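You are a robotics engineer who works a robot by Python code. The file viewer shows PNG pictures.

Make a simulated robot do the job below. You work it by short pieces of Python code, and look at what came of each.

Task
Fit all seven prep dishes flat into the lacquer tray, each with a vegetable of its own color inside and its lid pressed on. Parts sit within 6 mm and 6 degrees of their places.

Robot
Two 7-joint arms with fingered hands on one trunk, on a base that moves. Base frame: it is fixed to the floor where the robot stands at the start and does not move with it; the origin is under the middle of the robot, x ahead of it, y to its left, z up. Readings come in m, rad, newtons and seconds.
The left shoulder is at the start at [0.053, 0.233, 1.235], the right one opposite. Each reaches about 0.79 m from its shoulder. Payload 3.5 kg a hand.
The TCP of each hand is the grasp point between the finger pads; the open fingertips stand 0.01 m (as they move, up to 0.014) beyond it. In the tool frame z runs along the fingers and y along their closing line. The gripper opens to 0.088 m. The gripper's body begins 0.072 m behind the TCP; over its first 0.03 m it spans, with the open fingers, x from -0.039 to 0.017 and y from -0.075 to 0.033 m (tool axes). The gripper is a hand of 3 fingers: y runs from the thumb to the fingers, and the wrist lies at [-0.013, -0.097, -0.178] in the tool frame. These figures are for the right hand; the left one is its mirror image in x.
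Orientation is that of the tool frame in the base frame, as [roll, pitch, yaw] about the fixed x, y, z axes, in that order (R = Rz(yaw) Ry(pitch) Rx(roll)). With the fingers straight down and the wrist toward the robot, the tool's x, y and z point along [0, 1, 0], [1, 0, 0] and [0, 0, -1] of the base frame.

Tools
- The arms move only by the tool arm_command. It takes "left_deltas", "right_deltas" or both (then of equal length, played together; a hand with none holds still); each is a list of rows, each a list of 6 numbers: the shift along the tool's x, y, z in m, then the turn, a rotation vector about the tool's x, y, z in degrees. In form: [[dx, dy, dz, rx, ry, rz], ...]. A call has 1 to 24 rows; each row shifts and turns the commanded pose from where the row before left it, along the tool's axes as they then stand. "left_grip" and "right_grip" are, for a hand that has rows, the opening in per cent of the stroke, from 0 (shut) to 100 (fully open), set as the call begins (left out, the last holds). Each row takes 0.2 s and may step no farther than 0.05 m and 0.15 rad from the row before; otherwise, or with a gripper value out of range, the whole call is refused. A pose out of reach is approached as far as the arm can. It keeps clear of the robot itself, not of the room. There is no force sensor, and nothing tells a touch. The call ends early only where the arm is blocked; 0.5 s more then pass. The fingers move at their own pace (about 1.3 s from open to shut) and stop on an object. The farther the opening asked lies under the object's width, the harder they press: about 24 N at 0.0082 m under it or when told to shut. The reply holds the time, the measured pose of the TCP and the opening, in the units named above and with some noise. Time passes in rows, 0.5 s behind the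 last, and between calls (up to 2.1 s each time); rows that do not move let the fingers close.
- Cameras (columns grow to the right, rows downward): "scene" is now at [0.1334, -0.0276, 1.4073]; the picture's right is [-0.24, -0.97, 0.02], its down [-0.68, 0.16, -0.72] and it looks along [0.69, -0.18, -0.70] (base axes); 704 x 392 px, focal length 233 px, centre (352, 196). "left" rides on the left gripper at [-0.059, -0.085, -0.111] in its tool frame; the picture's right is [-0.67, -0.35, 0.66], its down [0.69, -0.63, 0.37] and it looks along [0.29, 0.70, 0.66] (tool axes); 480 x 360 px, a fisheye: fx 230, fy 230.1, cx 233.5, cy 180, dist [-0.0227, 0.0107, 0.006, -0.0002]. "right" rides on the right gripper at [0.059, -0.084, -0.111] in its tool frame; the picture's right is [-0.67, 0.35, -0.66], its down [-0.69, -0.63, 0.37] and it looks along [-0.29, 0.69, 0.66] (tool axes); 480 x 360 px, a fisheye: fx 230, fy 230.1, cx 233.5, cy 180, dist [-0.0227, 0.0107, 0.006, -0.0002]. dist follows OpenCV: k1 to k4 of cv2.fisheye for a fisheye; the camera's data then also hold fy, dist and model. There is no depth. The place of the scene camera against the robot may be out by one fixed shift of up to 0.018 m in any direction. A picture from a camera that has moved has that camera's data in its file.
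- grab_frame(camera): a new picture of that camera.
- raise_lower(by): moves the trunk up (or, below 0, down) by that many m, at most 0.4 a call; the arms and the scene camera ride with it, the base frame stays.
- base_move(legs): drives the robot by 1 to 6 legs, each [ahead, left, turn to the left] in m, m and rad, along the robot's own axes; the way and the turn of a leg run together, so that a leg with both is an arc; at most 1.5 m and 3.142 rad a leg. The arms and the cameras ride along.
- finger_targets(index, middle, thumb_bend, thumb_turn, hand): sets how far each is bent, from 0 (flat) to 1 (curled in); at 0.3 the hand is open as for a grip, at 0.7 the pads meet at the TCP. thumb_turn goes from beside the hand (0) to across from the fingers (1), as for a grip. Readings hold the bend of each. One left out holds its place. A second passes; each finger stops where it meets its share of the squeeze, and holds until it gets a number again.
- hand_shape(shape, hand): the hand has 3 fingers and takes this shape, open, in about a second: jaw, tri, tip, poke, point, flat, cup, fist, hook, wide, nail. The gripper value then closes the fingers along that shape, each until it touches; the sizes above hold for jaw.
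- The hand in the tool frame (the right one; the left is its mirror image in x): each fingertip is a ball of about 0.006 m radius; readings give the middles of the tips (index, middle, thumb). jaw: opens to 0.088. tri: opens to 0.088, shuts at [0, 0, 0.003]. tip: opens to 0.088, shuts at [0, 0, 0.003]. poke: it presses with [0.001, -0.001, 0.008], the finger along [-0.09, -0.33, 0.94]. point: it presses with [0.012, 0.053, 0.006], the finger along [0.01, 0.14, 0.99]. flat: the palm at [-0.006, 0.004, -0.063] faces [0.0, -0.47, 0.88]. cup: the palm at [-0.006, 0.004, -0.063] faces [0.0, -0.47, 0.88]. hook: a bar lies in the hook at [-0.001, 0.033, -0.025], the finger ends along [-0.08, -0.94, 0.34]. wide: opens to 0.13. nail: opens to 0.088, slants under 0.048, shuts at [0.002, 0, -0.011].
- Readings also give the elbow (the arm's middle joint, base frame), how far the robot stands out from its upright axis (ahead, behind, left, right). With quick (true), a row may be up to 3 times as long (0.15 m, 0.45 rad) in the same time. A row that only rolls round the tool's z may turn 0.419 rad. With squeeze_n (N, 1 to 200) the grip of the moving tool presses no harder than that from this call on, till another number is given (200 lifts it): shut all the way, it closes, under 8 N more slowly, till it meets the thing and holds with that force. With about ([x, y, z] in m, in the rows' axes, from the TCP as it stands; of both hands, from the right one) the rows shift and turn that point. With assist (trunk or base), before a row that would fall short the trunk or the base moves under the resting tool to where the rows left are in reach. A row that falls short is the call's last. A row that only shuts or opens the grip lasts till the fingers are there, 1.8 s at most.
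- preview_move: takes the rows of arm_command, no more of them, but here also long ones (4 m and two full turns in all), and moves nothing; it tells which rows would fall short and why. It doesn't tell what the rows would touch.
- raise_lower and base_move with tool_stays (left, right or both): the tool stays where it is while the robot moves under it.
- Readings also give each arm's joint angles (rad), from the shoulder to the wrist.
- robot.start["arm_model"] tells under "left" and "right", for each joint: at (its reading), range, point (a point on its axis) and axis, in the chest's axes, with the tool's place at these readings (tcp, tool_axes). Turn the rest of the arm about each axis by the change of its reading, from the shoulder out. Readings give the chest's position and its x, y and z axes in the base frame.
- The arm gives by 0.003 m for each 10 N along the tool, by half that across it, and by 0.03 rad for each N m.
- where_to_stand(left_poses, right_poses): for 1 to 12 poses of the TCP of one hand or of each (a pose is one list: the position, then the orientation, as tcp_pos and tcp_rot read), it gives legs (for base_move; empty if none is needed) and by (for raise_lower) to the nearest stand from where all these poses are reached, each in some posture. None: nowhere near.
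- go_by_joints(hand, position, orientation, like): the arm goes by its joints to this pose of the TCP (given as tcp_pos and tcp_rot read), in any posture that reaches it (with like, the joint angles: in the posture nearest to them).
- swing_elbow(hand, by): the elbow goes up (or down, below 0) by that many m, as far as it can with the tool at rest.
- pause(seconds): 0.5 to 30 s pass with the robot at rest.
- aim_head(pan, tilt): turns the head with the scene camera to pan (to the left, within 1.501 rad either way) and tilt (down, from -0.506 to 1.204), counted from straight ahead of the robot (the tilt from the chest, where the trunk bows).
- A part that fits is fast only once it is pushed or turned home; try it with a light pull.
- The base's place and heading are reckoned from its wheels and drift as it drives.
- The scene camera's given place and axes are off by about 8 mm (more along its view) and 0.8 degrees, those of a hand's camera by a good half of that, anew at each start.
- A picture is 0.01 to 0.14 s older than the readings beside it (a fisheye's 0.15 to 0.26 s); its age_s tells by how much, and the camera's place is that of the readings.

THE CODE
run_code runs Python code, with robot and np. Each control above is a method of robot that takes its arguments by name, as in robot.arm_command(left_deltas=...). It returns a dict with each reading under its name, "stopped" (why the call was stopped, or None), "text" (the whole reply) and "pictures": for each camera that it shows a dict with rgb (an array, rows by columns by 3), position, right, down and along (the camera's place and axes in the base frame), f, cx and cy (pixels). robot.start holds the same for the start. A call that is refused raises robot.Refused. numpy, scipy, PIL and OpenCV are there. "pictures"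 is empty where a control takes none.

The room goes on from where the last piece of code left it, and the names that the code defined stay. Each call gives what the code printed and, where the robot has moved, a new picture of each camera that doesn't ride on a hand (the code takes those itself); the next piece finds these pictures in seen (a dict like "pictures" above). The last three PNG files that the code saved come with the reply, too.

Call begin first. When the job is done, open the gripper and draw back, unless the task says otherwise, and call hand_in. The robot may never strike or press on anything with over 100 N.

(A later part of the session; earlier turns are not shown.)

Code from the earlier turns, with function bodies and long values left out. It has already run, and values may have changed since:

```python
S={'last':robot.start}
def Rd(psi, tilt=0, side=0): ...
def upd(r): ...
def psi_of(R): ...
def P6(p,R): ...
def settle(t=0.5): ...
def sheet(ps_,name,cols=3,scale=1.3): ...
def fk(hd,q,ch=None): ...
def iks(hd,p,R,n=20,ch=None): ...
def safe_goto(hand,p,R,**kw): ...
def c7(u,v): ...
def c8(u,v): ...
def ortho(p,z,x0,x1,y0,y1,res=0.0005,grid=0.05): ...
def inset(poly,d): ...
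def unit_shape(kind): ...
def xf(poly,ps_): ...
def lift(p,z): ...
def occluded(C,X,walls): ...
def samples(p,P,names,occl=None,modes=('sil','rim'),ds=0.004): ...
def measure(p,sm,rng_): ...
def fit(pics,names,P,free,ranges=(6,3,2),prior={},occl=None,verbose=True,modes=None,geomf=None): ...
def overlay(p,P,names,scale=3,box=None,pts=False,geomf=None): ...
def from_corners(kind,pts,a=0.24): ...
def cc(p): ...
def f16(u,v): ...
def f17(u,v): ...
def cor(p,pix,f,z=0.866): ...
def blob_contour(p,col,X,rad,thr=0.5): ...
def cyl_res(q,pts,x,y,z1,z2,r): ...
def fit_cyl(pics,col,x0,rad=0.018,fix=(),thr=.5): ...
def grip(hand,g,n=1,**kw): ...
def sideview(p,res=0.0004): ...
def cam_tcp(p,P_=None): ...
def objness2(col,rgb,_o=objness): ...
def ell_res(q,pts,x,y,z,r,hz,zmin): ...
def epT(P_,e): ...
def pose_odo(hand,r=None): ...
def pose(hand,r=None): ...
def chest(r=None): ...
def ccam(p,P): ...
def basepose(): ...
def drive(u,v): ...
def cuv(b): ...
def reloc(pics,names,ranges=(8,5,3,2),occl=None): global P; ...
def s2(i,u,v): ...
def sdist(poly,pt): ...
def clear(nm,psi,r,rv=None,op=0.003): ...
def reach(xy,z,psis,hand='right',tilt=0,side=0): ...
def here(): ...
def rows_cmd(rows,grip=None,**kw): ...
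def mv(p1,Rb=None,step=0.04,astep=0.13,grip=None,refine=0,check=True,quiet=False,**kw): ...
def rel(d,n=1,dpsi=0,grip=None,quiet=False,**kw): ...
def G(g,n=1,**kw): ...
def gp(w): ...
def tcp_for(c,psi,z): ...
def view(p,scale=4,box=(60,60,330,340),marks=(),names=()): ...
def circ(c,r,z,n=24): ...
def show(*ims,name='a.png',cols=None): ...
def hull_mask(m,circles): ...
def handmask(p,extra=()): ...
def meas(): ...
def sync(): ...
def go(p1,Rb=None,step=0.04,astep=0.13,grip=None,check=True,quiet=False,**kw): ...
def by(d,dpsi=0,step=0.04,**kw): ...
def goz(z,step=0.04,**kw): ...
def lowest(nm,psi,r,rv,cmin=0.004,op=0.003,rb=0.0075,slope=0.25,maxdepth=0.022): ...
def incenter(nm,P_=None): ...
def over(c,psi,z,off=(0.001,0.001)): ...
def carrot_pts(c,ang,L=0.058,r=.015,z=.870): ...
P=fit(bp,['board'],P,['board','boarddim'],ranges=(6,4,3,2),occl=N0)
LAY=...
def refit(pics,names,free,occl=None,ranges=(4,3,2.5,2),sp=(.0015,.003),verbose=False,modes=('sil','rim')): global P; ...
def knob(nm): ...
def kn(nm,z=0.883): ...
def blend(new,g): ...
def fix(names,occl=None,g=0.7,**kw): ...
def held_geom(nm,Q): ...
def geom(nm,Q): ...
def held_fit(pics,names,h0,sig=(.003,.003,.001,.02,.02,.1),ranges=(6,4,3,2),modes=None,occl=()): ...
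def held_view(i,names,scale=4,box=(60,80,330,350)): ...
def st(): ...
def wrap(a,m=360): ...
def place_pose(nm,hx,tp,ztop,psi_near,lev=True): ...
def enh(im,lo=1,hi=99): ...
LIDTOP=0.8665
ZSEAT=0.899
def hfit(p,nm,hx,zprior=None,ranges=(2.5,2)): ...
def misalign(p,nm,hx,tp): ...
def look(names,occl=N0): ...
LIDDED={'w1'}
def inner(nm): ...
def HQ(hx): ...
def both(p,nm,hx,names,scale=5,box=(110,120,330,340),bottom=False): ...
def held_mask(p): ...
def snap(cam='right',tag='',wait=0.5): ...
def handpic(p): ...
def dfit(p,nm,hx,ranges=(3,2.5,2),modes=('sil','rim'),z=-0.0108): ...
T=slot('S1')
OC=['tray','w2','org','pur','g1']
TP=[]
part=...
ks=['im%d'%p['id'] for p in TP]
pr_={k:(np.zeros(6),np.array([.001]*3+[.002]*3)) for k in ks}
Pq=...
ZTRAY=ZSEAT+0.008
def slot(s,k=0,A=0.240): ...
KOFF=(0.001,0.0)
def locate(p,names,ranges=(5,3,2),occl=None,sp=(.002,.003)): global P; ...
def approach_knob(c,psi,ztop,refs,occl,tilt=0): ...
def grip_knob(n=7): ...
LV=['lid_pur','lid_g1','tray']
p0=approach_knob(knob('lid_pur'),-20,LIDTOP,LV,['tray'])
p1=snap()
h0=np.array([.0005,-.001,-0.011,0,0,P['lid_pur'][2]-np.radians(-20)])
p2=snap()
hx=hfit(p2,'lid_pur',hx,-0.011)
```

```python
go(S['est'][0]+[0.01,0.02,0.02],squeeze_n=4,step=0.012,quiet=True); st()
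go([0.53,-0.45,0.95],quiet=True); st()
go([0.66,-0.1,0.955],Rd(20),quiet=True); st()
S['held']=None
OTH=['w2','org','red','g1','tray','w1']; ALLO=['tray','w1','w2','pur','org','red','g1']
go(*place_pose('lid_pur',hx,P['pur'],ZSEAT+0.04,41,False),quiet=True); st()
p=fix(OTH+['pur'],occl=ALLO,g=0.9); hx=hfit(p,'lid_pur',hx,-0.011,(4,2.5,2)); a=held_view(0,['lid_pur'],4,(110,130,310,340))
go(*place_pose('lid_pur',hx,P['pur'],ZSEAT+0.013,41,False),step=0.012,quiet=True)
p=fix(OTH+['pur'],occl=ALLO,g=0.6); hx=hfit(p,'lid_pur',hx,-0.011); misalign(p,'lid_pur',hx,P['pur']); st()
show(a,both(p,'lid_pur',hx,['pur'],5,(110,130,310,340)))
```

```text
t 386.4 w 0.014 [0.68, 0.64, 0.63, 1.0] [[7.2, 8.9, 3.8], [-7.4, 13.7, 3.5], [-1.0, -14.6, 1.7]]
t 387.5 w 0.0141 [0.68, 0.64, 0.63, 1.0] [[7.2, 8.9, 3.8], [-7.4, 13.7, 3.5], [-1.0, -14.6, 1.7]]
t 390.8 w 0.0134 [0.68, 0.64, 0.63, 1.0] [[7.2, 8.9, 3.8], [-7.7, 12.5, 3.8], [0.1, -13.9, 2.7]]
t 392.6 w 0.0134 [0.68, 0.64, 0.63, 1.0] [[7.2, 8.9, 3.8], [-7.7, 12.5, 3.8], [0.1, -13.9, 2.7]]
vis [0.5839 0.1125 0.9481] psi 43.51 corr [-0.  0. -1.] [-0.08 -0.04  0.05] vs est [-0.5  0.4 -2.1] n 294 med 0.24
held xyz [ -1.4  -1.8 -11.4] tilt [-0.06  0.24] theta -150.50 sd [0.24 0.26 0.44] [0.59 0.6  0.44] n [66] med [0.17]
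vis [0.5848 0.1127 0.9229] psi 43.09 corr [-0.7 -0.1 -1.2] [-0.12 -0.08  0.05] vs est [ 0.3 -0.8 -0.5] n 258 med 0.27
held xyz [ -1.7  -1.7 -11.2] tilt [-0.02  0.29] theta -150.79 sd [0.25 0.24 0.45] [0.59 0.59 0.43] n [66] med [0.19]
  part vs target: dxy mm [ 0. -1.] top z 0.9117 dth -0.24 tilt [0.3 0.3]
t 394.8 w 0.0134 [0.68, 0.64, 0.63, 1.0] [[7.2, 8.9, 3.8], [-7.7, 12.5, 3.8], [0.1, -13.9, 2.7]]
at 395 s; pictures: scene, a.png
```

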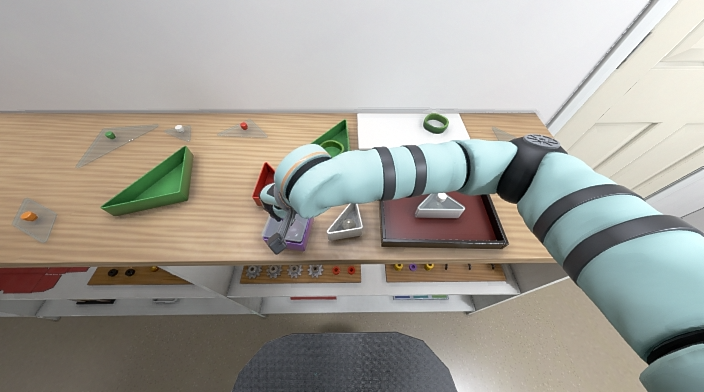

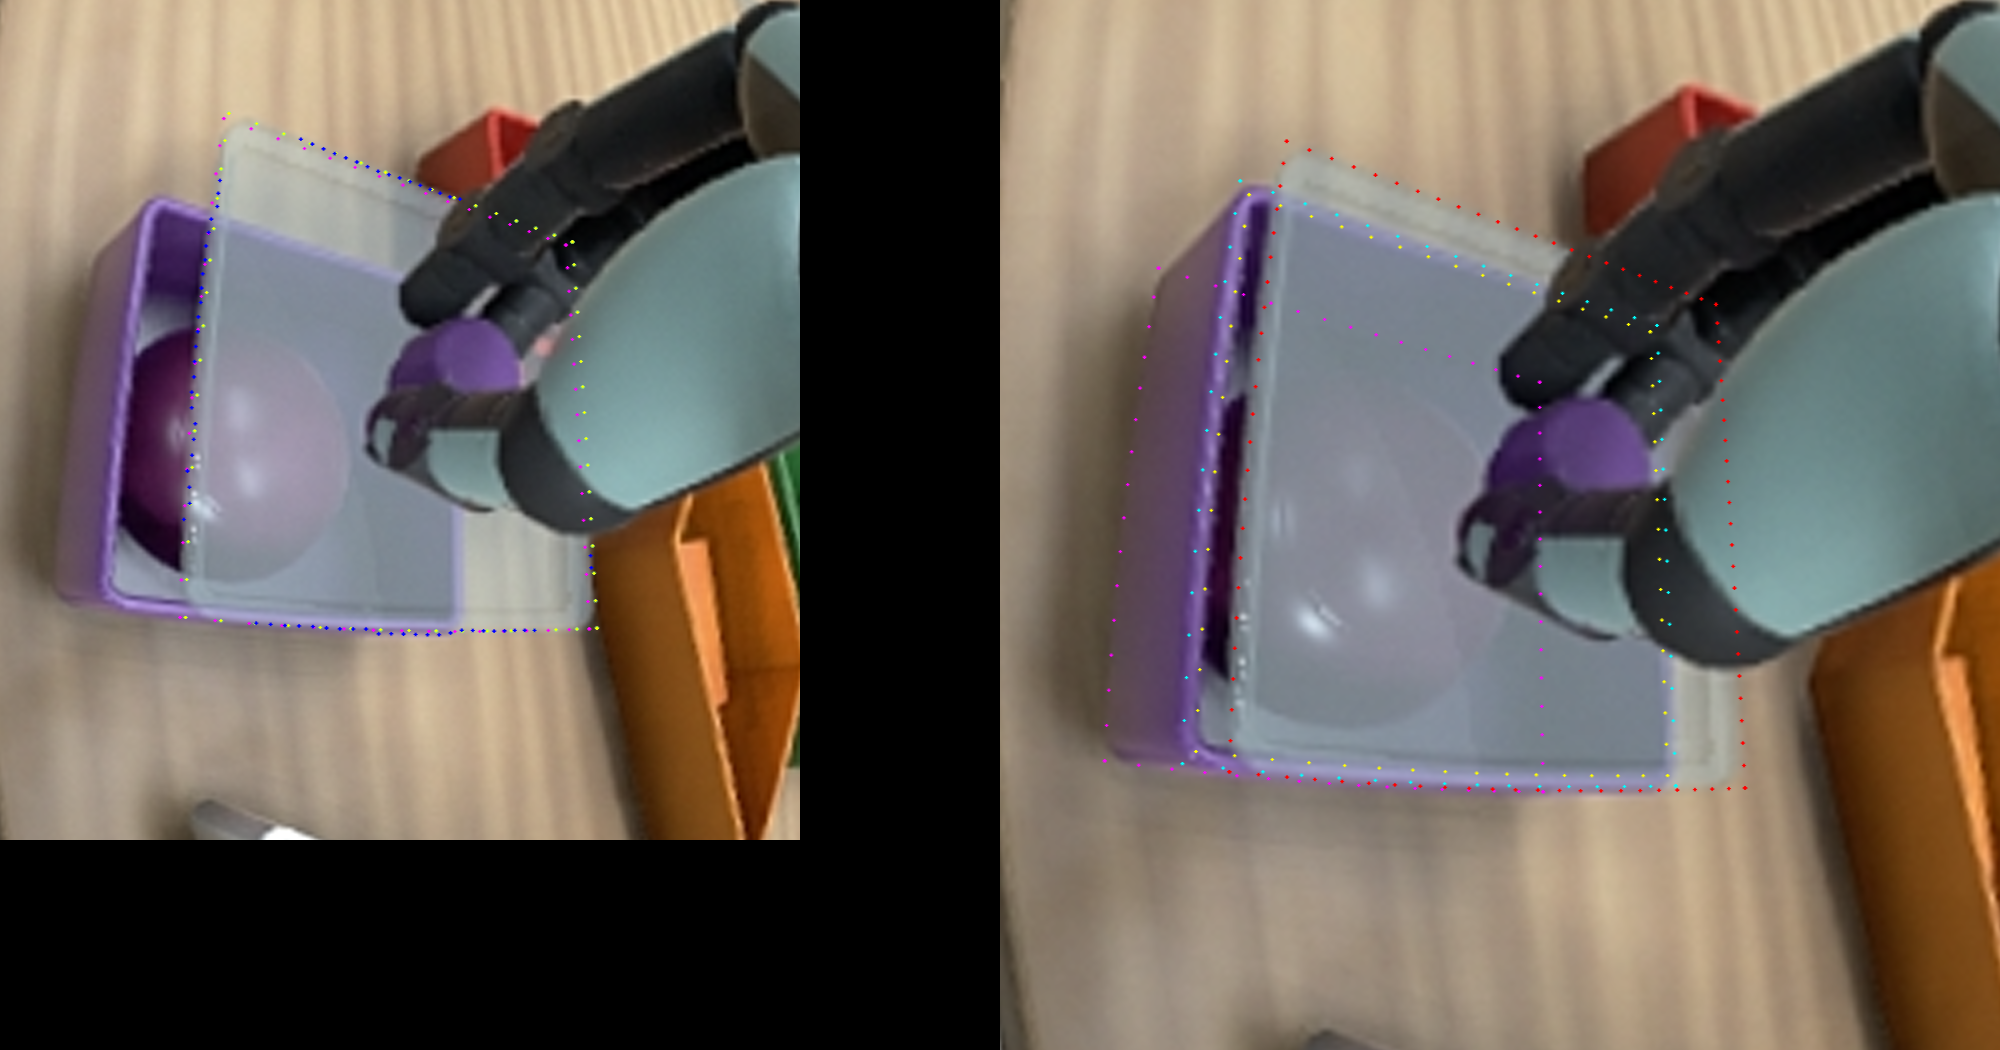

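```python
def seat_lid(dn,hx,psi,refs,occl,press=0.008):
    ln='lid_'+dn
    for i in range(3):
        go(*place_pose(ln,hx,P[dn],ZSEAT+0.0065,psi,False),step=0.005,quiet=True)
        p=fix(refs,occl=occl,g=0.55); misalign(p,ln,hx,P[dn])
        if np.linalg.norm((p['vis'][0]-place_pose(ln,hx,P[dn],ZSEAT,psi,False)[0])[:2])<0.0009: break
    go(*place_pose(ln,hx,P[dn],ZSEAT,psi,False),step=0.0022,quiet=True); q1=look(refs,occl); misalign(q1,ln,hx,P[dn])
    by([0,0,-press/2],step=0.002,quiet=True); q2=look(refs,occl)
    by([0,0,-press/2],step=0.002,quiet=True); q3=look(refs,occl); misalign(q3,ln,hx,P[dn]); st()
    by([0,0,press],step=0.003,quiet=True); q4=look(refs,occl)
    return p,q1,q3,q4
qs=seat_lid('pur',hx,41,OTH+['pur'],ALLO)
show(*[view(q,4,(110,140,290,320)) for q in qs],cols=2)
```

```text
vis [0.584  0.1128 0.9172] psi 43.08 corr [ 0.5  0.5 -2.6] [-0.03 -0.01 -0.04] vs est [-0.8 -1.   0.4] n 240 med 0.31
  part vs target: dxy mm [-0.9 -1. ] top z 0.9059 dth -0.25 tilt [0.4 0.3]
vis [0.5847 0.114  0.9165] psi 43.64 corr [-0.4 -1.4 -0.8] [-0.09 -0.03  0.01] vs est [-0.1  0.2 -0.3] n 234 med 0.27
  part vs target: dxy mm [-0.1  0.2] top z 0.9052 dth 0.31 tilt [0.4 0.3]
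vis [0.5846 0.1138 0.9111] psi 43.26 corr [-0.4 -1.7 -1.1] [-0.15 -0.07  0.12] vs est [-0.2  0.1  0.9] n 211 med 0.43
   cmd z 0.9102  give 0.9 mm
  part vs target: dxy mm [-0.1  0. ] top z 0.8999 dth -0.08 tilt [-0.1  0.5]
vis [0.5839 0.1134 0.9094] psi 43.26 corr [ 0.1 -1.5 -1.1] [-0.14 -0.05  0.04] vs est [-0.9 -0.3  3.1] n 204 med 0.46
   cmd z 0.9062  give 3.1 mm
vis [0.5841 0.1135 0.9094] psi 43.17 corr [-0.  -0.8 -1.3] [-0.09 -0.01  0.07] vs est [-0.7 -0.2  7.1] n 202 med 0.46
   cmd z 0.9022  give 7.1 mm
  part vs target: dxy mm [-0.7 -0.3] top z 0.8981 dth -0.16 tilt [0.1 0.5]
t 401.8 w 0.0133 [0.68, 0.64, 0.63, 1.0] [[7.1, 9.1, 3.2], [-6.9, 11.8, 2.9], [0.1, -13.9, 2.7]]
vis [0.5834 0.1136 0.9111] psi 43.26 corr [-2.6 -0.  -0.1] [-0.13 -0.02  0.18] vs est [-1.4 -0.2  0.9] n 209 med 0.42
   cmd z 0.9102  give 0.9 mm
at 403 s; pictures: scene, a.png
```

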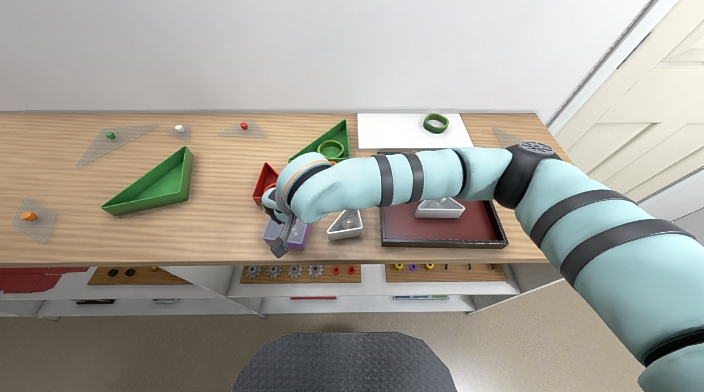

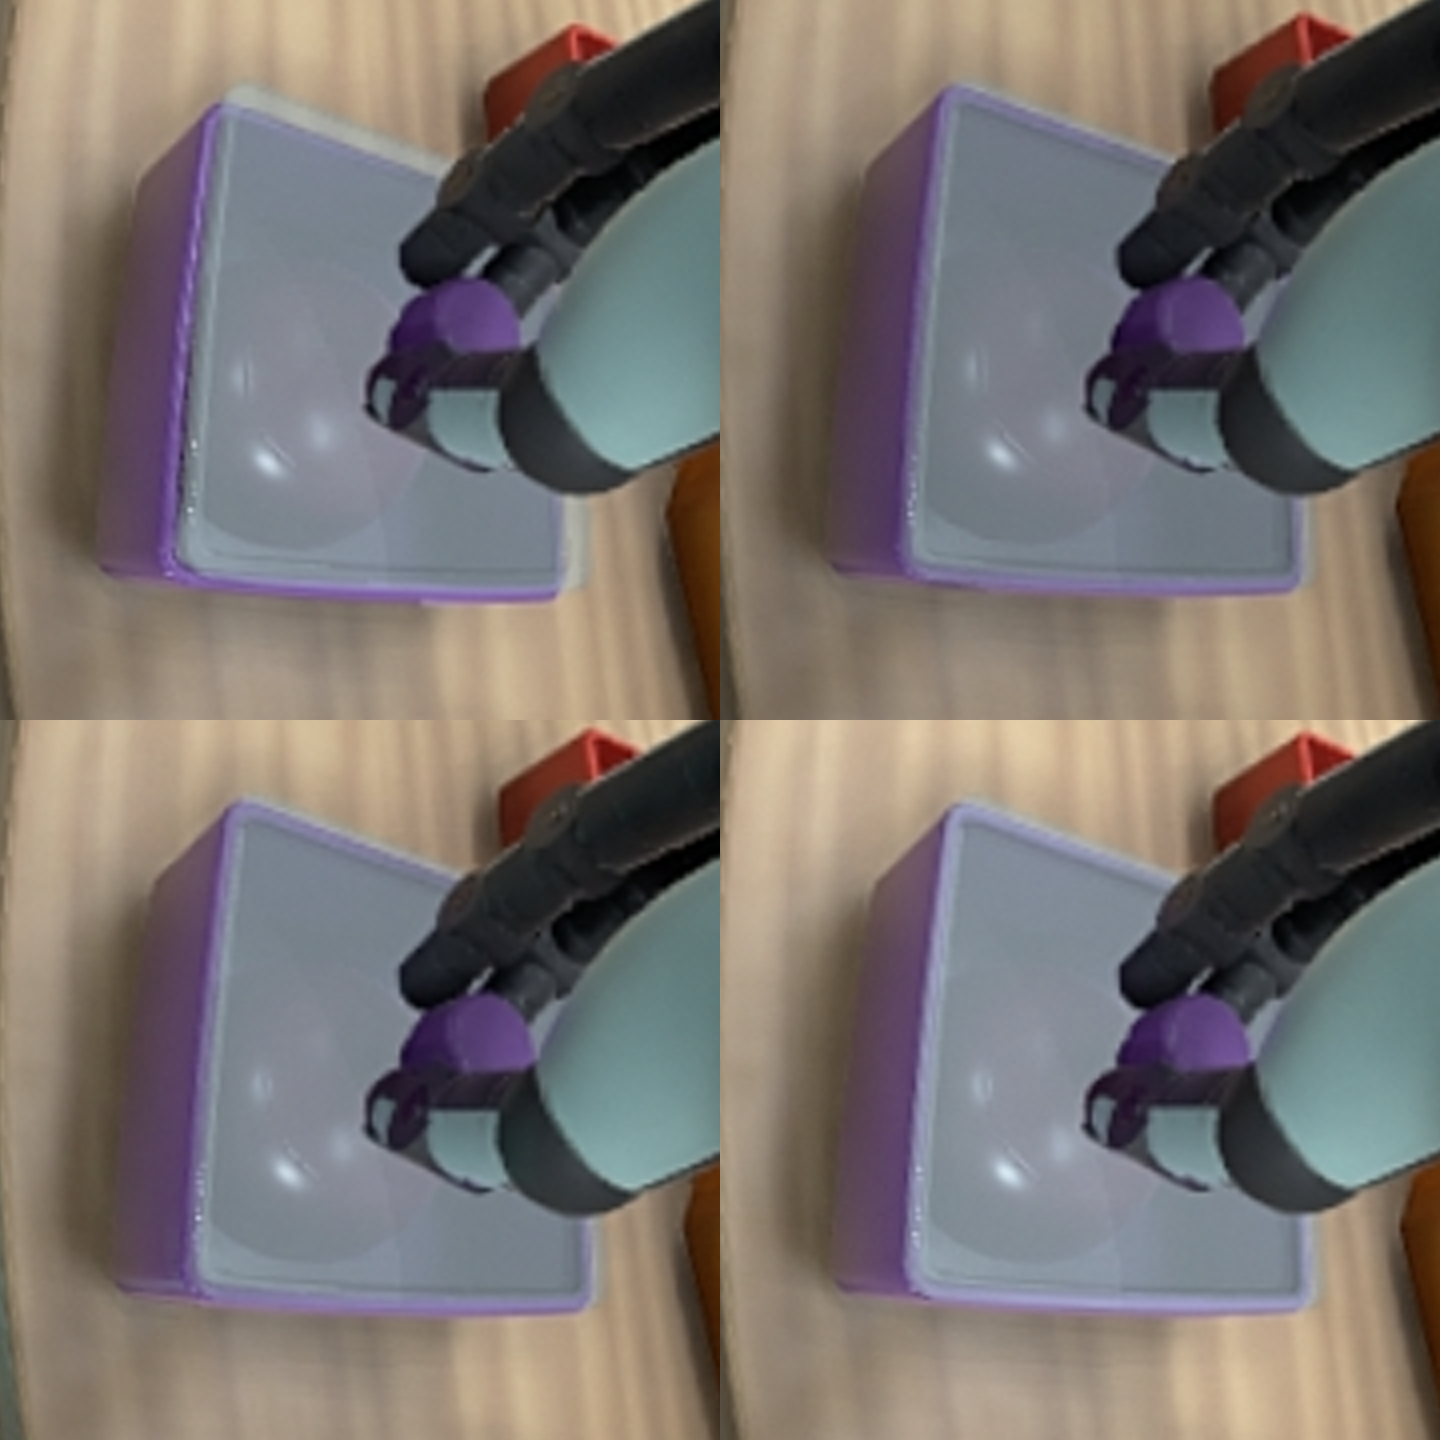

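```python
LIDDED.add('pur')
G(gp(0.034),1); by([0,0,0.001],quiet=True)
p=snap(); refit([p],OTH+['pur'],['pur'],occl=ALLO)
R=Rd(43); go(np.r_[knob('pur'),0.9105]+R@[0.001,0,0],R,quiet=True,squeeze_n=8)
def FT(**kw): r=upd(robot.finger_targets(hand='right',**kw)); st(); return r
FT(index=0.60,middle=0.60,thumb_bend=0.58); pa=snap()
FT(index=0.635,middle=0.64,thumb_bend=0.72); pb=snap(); st()
for i in range(3): settle(4); st()
pc=snap(); print(S['last']['right_shape'])
show(*[view(q,4,(130,150,290,310)) for q in(pa,pb,pc)])
```

```text
grip 38.63636363636364 w 0.0333 [0.55, 0.54, 0.55, 1.0] [[0.0074, 0.0229, 0.0028], [-0.0065, 0.0224, 0.004], [0.0, -0.0226, 0.002]]
pur [ 0.5877  0.1123 -0.3051] moved [2.9 1. ] -0.0 deg sd [0.8 0.9 8.1]
n [191] med [0.31]
t 407.1 w 0.0243 [0.6, 0.6, 0.56, 1.0] [[5.2, 16.1, 3.2], [-9.2, 16.5, 2.9], [-0.3, -22.5, 1.9]]
t 408.9 w 0.0126 [0.63, 0.63, 0.67, 1.0] [[5.5, 14.5, 3.7], [-8.7, 13.1, 3.8], [-1.5, -13.2, 3.0]]
t 409.4 w 0.0116 [0.63, 0.62, 0.67, 1.0] [[5.5, 14.5, 3.7], [-9.3, 14.3, 3.8], [-0.7, -12.1, 2.9]]
t 413.4 w 0.0116 [0.63, 0.62, 0.67, 1.0] [[5.5, 14.5, 3.7], [-9.3, 14.3, 3.8], [-0.7, -12.1, 2.9]]
t 417.4 w 0.0116 [0.63, 0.62, 0.67, 1.0] [[5.5, 14.5, 3.7], [-9.3, 14.3, 3.8], [-0.7, -12.1, 2.9]]
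t 421.4 w 0.0116 [0.62, 0.62, 0.67, 1.0] [[5.5, 14.5, 3.7], [-9.3, 14.3, 3.8], [-0.7, -12.1, 2.9]]
fingers
at 422 s; pictures: scene, a.png
```

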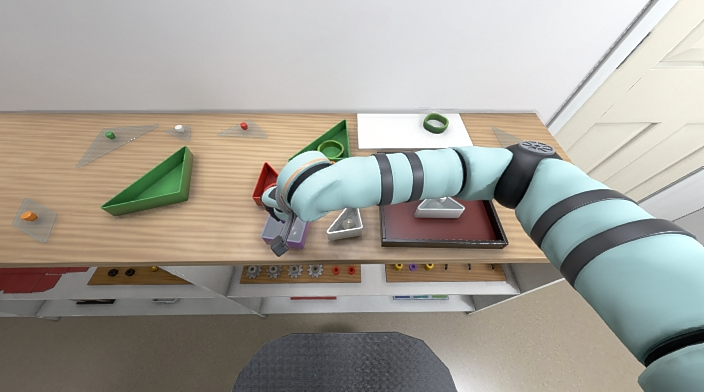

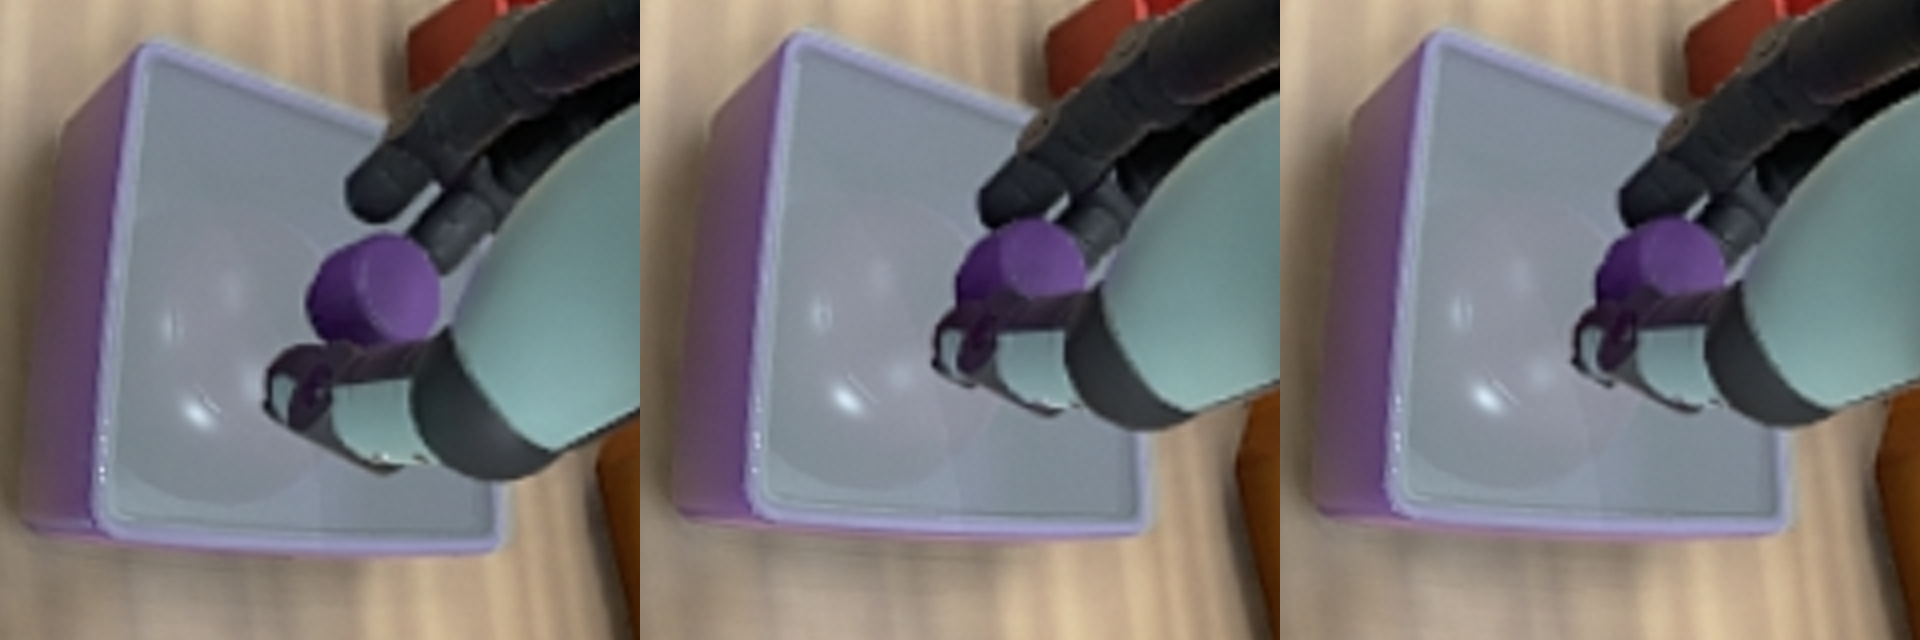

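```python
part=open('vis3.py').read().replace("""                    if 'sil' in modes and side>0.1: es.append((n,'grad',col,1))
""","""                    if 'sil' in modes and side>0.1: es.append((n,'grad',col,1))
                    if 'top' in modes and side<-0.1: es.append((5*n,'grad',col,1))
""")
open('vis3.py','w').write(part); exec(part)
KP=np.array([.002,-.0018])
def dfit(p,nm,hx,ranges=(3,2.5,2),modes=('sil','rim'),z=-0.0112):
    Q=HQ(hx); hp=[handpic(p)]; pri_=np.array([KP[0],KP[1],z,0,0,hx[5]])
    Q=fit(hp,[nm],Q,['held'],ranges=ranges,occl=[],verbose=False,prior={'held':(pri_,np.array([.0012,.0012,.0008,.025,.025,.1]))},modes=modes)
    hx=Q['held']; print('held xyz',(hx[:3]*1000).round(1),'tilt',np.degrees(hx[3:5]).round(2),'theta %.2f'%np.degrees(hx[5]),'sd',(S['sd']['held'][:3]*1000).round(1),np.degrees(S['sd']['held'][3:]).round(1),'n',len(S['rr'][0]),'med %.2f'%np.median(abs(S['rr'][0])))
    S['hp']=hp; S['HQ']=Q; S['held']=(nm,hx); return hx
hx=np.array([*KP,-0.0112,0,0,P['pur'][2]-np.radians(43)])
hx=dfit(pc,'pur',hx,(4,3,2))
by([0,0,0.006],step=0.002,quiet=True); settle(1); p=snap(); st(); hx=dfit(p,'pur',hx); a=held_view(0,['pur'],5,(110,140,300,320)); q=look(OTH,ALLO)
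by([0,0,0.02],step=0.007,quiet=True); p=snap(); st(); hx=dfit(p,'pur',hx); dfit(p,'pur',hx,modes=('sil','rim','top'))
show(a,held_view(0,['pur'],5,(110,140,300,320)))
```

```text
held xyz [  1.9  -0.7 -11.1] tilt [ 0.48 -0.56] theta -59.98 sd [0.2 0.2 0.6] [0.6 0.7 0.4] n 51 med 0.13
t 424.2 w 0.0116 [0.62, 0.61, 0.68, 1.0] [[5.1, 15.2, 3.6], [-8.7, 14.0, 5.3], [-0.5, -11.0, 2.9]]
held xyz [  1.9  -0.4 -11.5] tilt [1.23 0.44] theta -59.23 sd [0.3 0.3 0.6] [0.6 0.9 0.5] n 48 med 0.12
vis [0.5886 0.1129 0.9146] psi 43.21 corr [ 0.  -0.4 -1.3] [-0.06 -0.01 -0.  ] vs est [ 1.7 -0.2 -1.9] n 175 med 0.45
   cmd z 0.9165  give -1.9 mm
t 426.1 w 0.0116 [0.62, 0.61, 0.68, 1.0] [[5.1, 15.2, 3.6], [-8.7, 14.0, 5.3], [-0.5, -11.0, 2.9]]
held xyz [  2.   -0.4 -11.4] tilt [1.41 0.84] theta -59.20 sd [0.3 0.3 0.6] [0.7 0.8 0.5] n 52 med 0.15
held xyz [  2.   -0.4 -11.4] tilt [1.13 1.1 ] theta -59.19 sd [0.3 0.2 0.5] [0.5 0.7 0.4] n 66 med 0.20
at 426 s; pictures: scene, a.png
```

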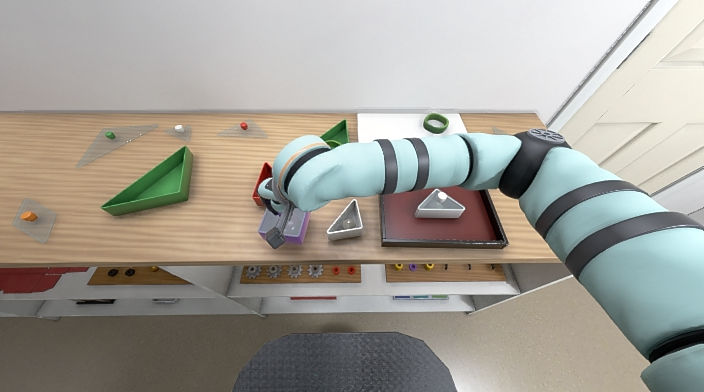

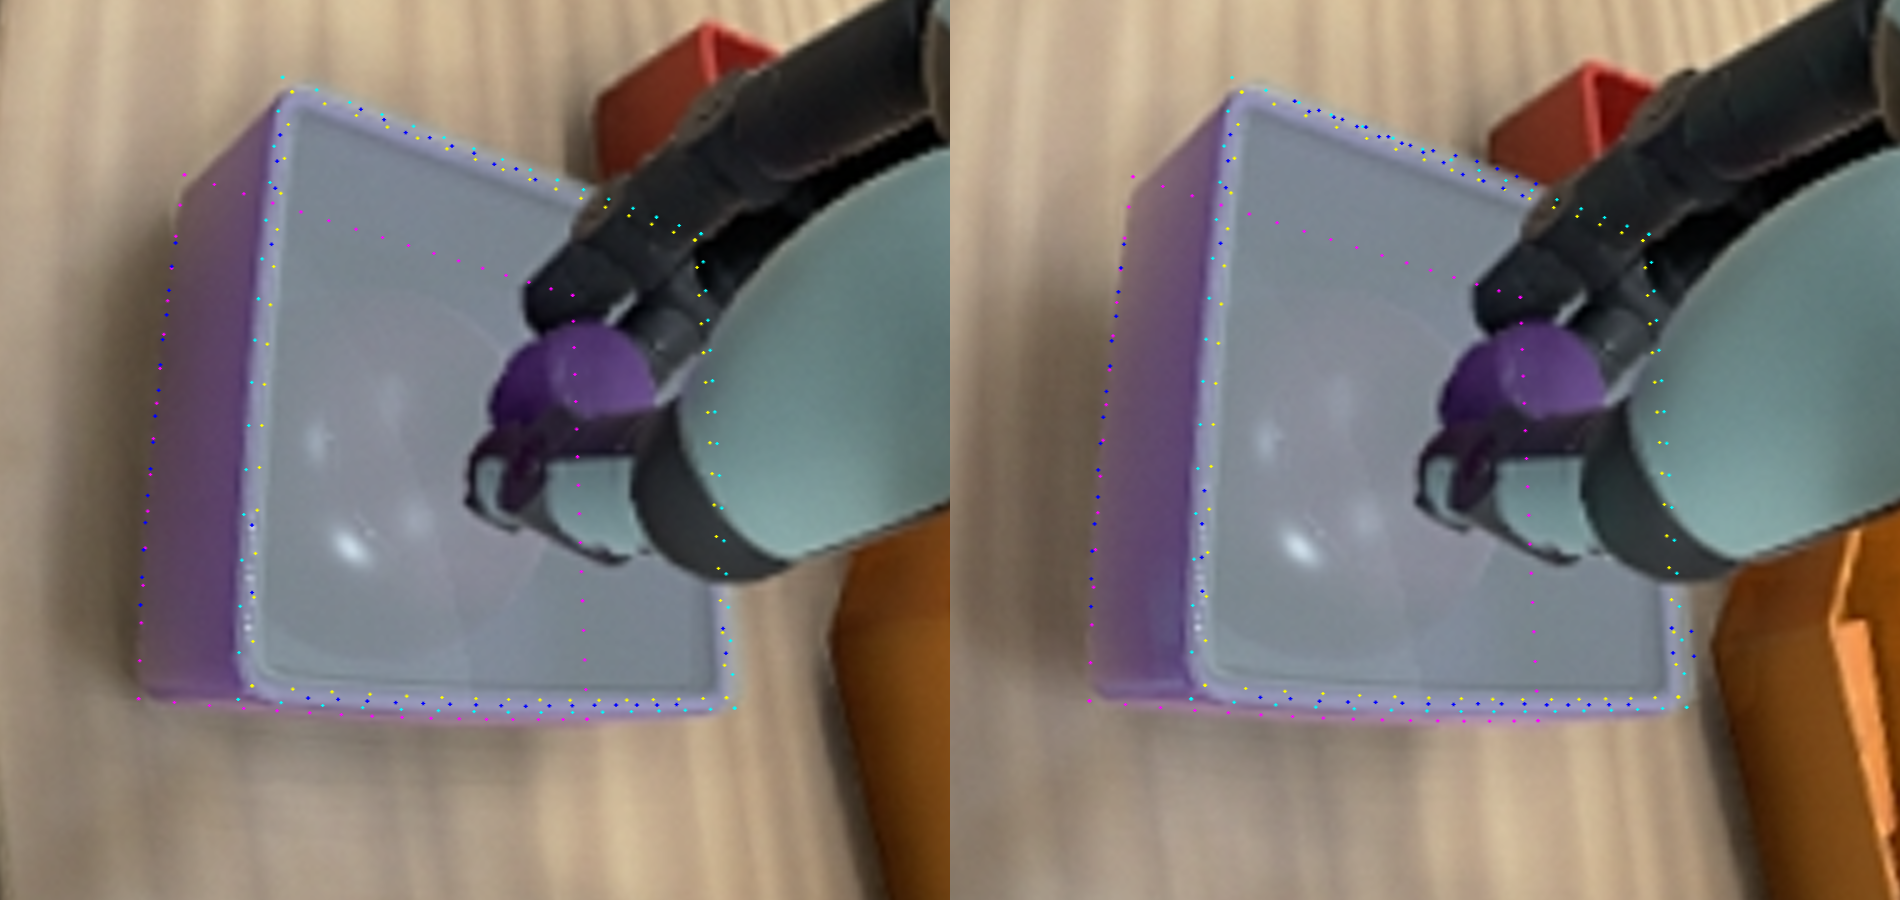

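```python
def align(nm,hx,T,ztop,psi,refs,occl,tol=0.0008,n=4,g0=0.8,modes=('sil','rim','top')):
    for i in range(n):
        go(*place_pose(nm,hx,T,ztop,psi),step=0.012,quiet=True)
        p=fix(refs,occl=occl,g=g0 if i==0 else 0.55); hx=dfit(p,nm,hx,modes=modes); misalign(p,nm,hx,T)
        tp,tR=place_pose(nm,hx,T,ztop,psi)
        if np.linalg.norm((p['vis'][0]-tp)[:2])<tol and abs(psi_of(tR)-psi_of(p['vis'][1]))<0.6 and i>0: break
    return hx,p
goz(0.975,step=0.02,quiet=True)
T=slot('Q'); OC=['tray','w1','w2','org','red','g1']
go(*place_pose('pur',hx,T,0.964,94),step=0.03,astep=0.1); st()
hx,p=align('pur',hx,T,0.950,94,OC,OC); st()
show(both(p,'pur',hx,['tray','w1'],4,(0,40,380,360),True))
```

```text
go [ 0.6325 -0.1681  0.9754] psi 94.2 read-err [-0.7  0.3 -0.2] [ 0.44 -0.25 -0.13] w 0.0116 elb 1.13
t 429.5 w 0.0116 [0.62, 0.61, 0.68, 1.0] [[5.1, 15.2, 3.6], [-8.7, 14.0, 5.3], [-0.5, -11.0, 2.9]]
vis [ 0.634  -0.1664  0.9603] psi 94.07 corr [0.4 1.6 0.2] [-0.06  0.   -0.02] vs est [ 1.5  1.6 -1.1] n 332 med 0.25
held xyz [  1.3  -0.1 -11.8] tilt [0.37 1.64] theta -60.05 sd [0.3 0.3 0.5] [0.7 0.9 0.5] n 58 med 0.19
  part vs target: dxy mm [1.3 0.9] top z 0.9485 dth -1.03 tilt [-1.2  0.9]
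vis [ 0.6329 -0.1673  0.9613] psi 95.41 corr [-0.7  0.9 -0.4] [-0.05  0.07 -0.05] vs est [-0.1  0.2 -0.4] n 332 med 0.25
held xyz [  1.2  -0.1 -11.9] tilt [0.3  1.56] theta -59.97 sd [0.3 0.3 0.5] [0.7 0.8 0.5] n 59 med 0.18
  part vs target: dxy mm [-0.2  0.1] top z 0.9495 dth 0.41 tilt [ 0.1 -0.2]
t 432.1 w 0.0116 [0.62, 0.61, 0.68, 1.0] [[5.1, 15.2, 3.6], [-8.7, 14.0, 5.3], [-0.5, -11.0, 2.9]]
at 432 s; pictures: scene, a.png
```

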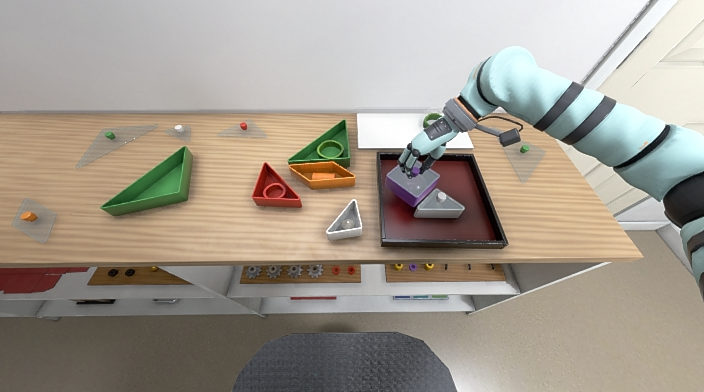

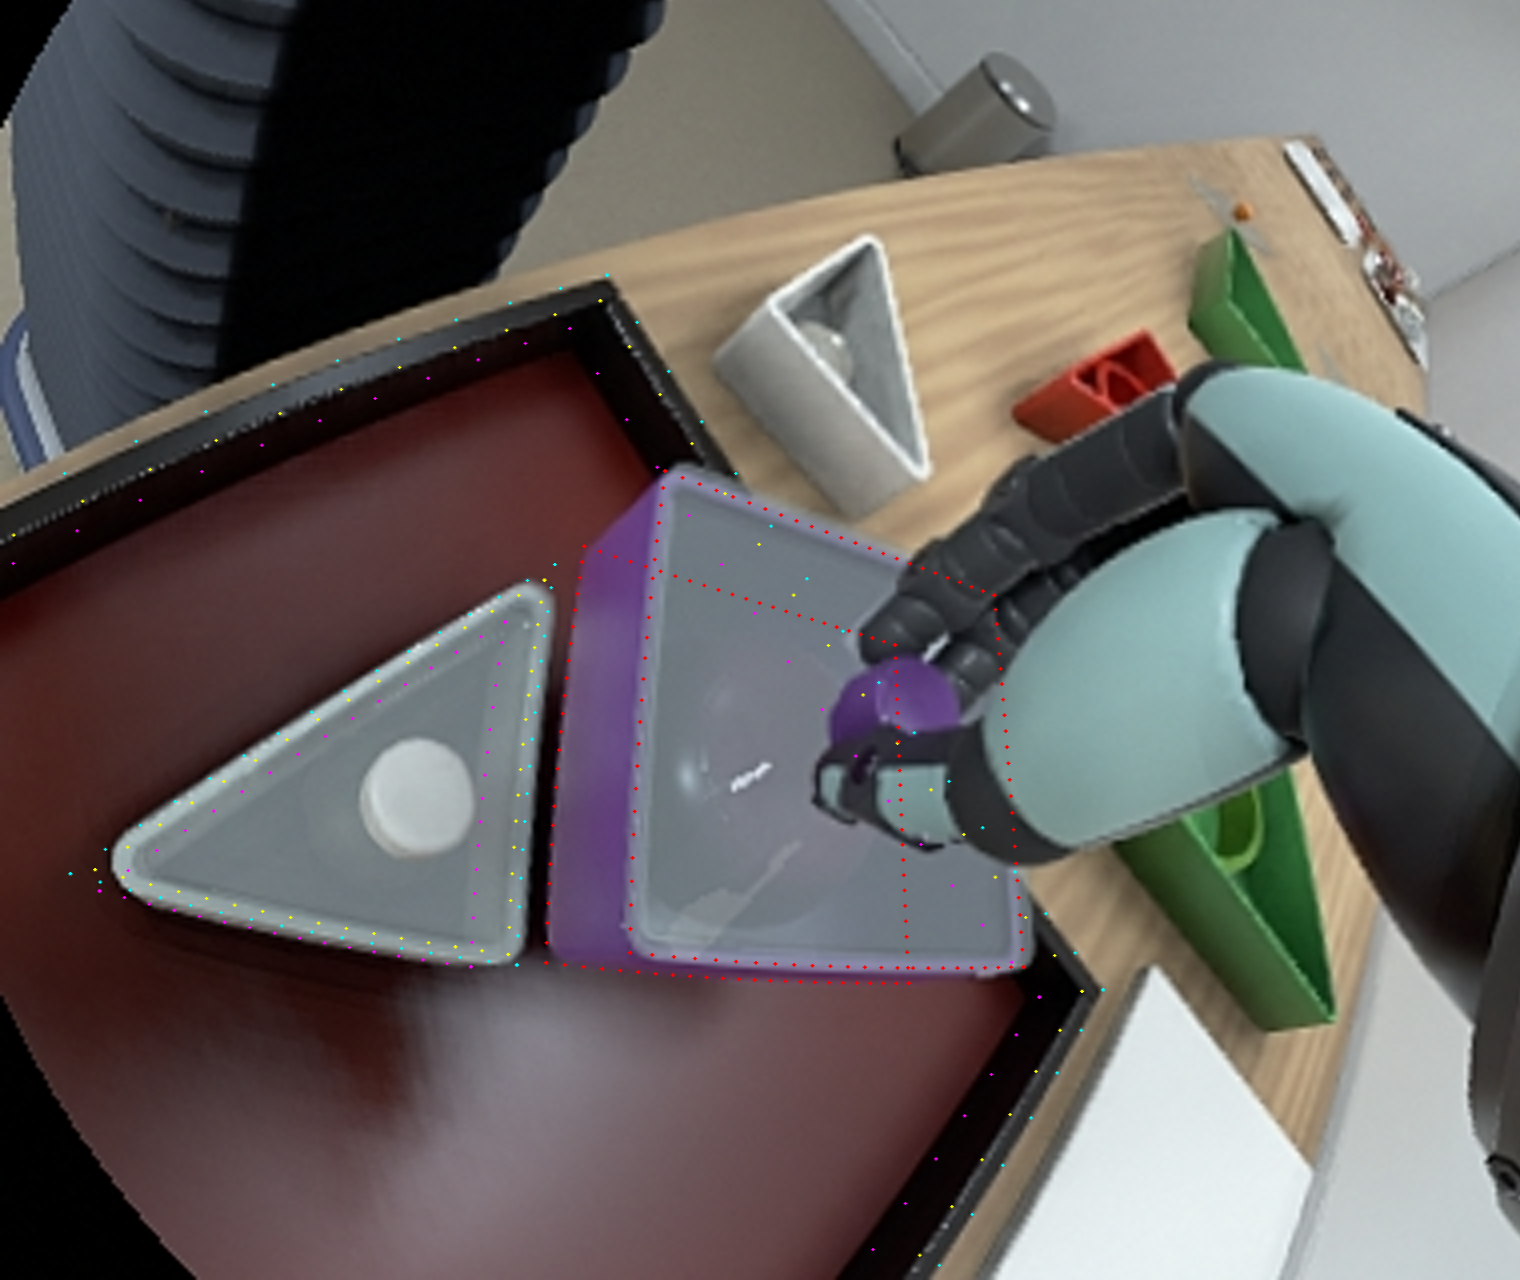

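```python
def insert(nm,hx,T,psi,refs,occl,levels=(0.939,0.925,0.911)):
    qs=[]
    for z in levels:
        go(*place_pose(nm,hx,T,z,psi),step=0.004,quiet=True)
        p=snap(); p['vis']=locate(p,refs,occl=occl); give=p['vis'][0][2]-S['est'][0][2]
        h2=dfit(p,nm,hx,modes=('rim','top')); misalign(p,nm,h2,T); qs.append(p)
        if give>0.003 or np.degrees(abs(h2[3:5]-hx[3:5])).max()>3 or abs(h2[2]-hx[2])>0.002:
            print('TOUCH? give',give); return False,qs,h2
        blend(p['vis'],0.4); hx=hx.copy(); hx[5]=(hx[5]+h2[5])/2; hx[:2]=(hx[:2]+h2[:2])/2
    go(*place_pose(nm,hx,T,ZTRAY-0.0015,psi),step=0.003,quiet=True)
    p=look(refs,occl); h2=dfit(p,nm,hx,modes=('rim','top')); misalign(p,nm,h2,T); qs.append(p)
    return True,qs,hx
def release():
    FT(index=0.60,middle=0.60,thumb_bend=0.56); FT(index=0.55,middle=0.55,thumb_bend=0.52); S['held']=None; S['extra']=()
    by([0,0,0.03],step=0.01,quiet=True)
ok,qs,hx=insert('pur',hx,T,94,OC,OC)
if ok:
    by([0,0,0.001],quiet=True); release(); P['pur']=T.copy(); P['pur_z']=np.array([0.008])
    pa=snap(); by([0.03,0.0,0.03],-30,quiet=True); pb=snap()
    refit([pa,pb],OC+['pur'],['pur','w1'],occl=OC+['pur'],modes=('sil','rim','top'))
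    show(view(qs[-1],3,(0,60,330,360)),view(pb,3,(0,60,330,360),names=['pur','w1','tray']))
else: show(*[view(q,3,(0,60,330,360)) for q in qs[-2:]])
```

```text
vis [ 0.6328 -0.167   0.951 ] psi 94.90 corr [ 0.5  1.9 -0.7] [ 0.   -0.   -0.02] vs est [-0.2  0.4  0.2] n 320 med 0.30
held xyz [  1.7  -1.  -12. ] tilt [-0.29  1.09] theta -60.10 sd [0.5 0.9 0.6] [1.  1.1 0.6] n 42 med 0.31
  part vs target: dxy mm [0.6 1. ] top z 0.9391 dth -0.24 tilt [-0.3 -0.6]
vis [ 0.6327 -0.1678  0.9369] psi 94.91 corr [ 0.3  0.8 -0.8] [-0.06 -0.01 -0.02] vs est [ 0.2 -0.1  0.1] n 315 med 0.32
held xyz [  2.2  -1.5 -11.5] tilt [-0.29  0.58] theta -59.79 sd [0.4 0.5 0.7] [1.1 1.1 0.6] n 44 med 0.39
  part vs target: dxy mm [1.1 0.7] top z 0.9255 dth 0.07 tilt [-0.7 -1. ]
vis [ 0.6325 -0.1679  0.9228] psi 94.84 corr [-0.8  1.1 -0.5] [-0.08 -0.01 -0.07] vs est [ 0.4  0.2 -0. ] n 305 med 0.32
held xyz [  1.9  -1.1 -11.4] tilt [0.47 0.28] theta -59.72 sd [0.6 1.  0.7] [1.1 1.1 0.6] n 42 med 0.30
  part vs target: dxy mm [0.6 0.3] top z 0.9115 dth 0.08 tilt [-0.  -1.3]
vis [ 0.6319 -0.1677  0.9191] psi 94.93 corr [-0.1  0.5 -0.1] [-0.07 -0.04 -0.03] vs est [-0.1  0.5  1.8] n 280 med 0.34
   cmd z 0.9173  give 1.8 mm
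held xyz [  1.9  -0.9 -11.4] tilt [0.07 0.02] theta -59.42 sd [0.4 0.6 0.6] [0.8 1.2 0.6] n 42 med 0.28
  part vs target: dxy mm [-0.3  0.4] top z 0.9078 dth 0.47 tilt [-0.4 -1.6]
t 440.2 w 0.0311 [0.61, 0.61, 0.5, 1.0] [[4.9, 15.6, 3.2], [-8.7, 14.0, 5.3], [-2.0, -29.9, 3.4]]
t 441.5 w 0.0338 [0.55, 0.54, 0.53, 1.0] [[5.2, 22.5, 2.7], [-8.6, 22.0, 5.4], [-3.4, -25.5, 2.4]]
pur [ 0.6321 -0.1668  0.6087] moved [-0.8 -0.9] -0.2 deg sd [0.2 0.2 6.1]
w1 [ 0.5831 -0.2186  2.1903] moved [-0.4 -0.1] -0.1 deg sd [0.2 0.3 3.3]
n [447, 744] med [0.26, 0.21]
at 445 s; pictures: scene, a.png
```

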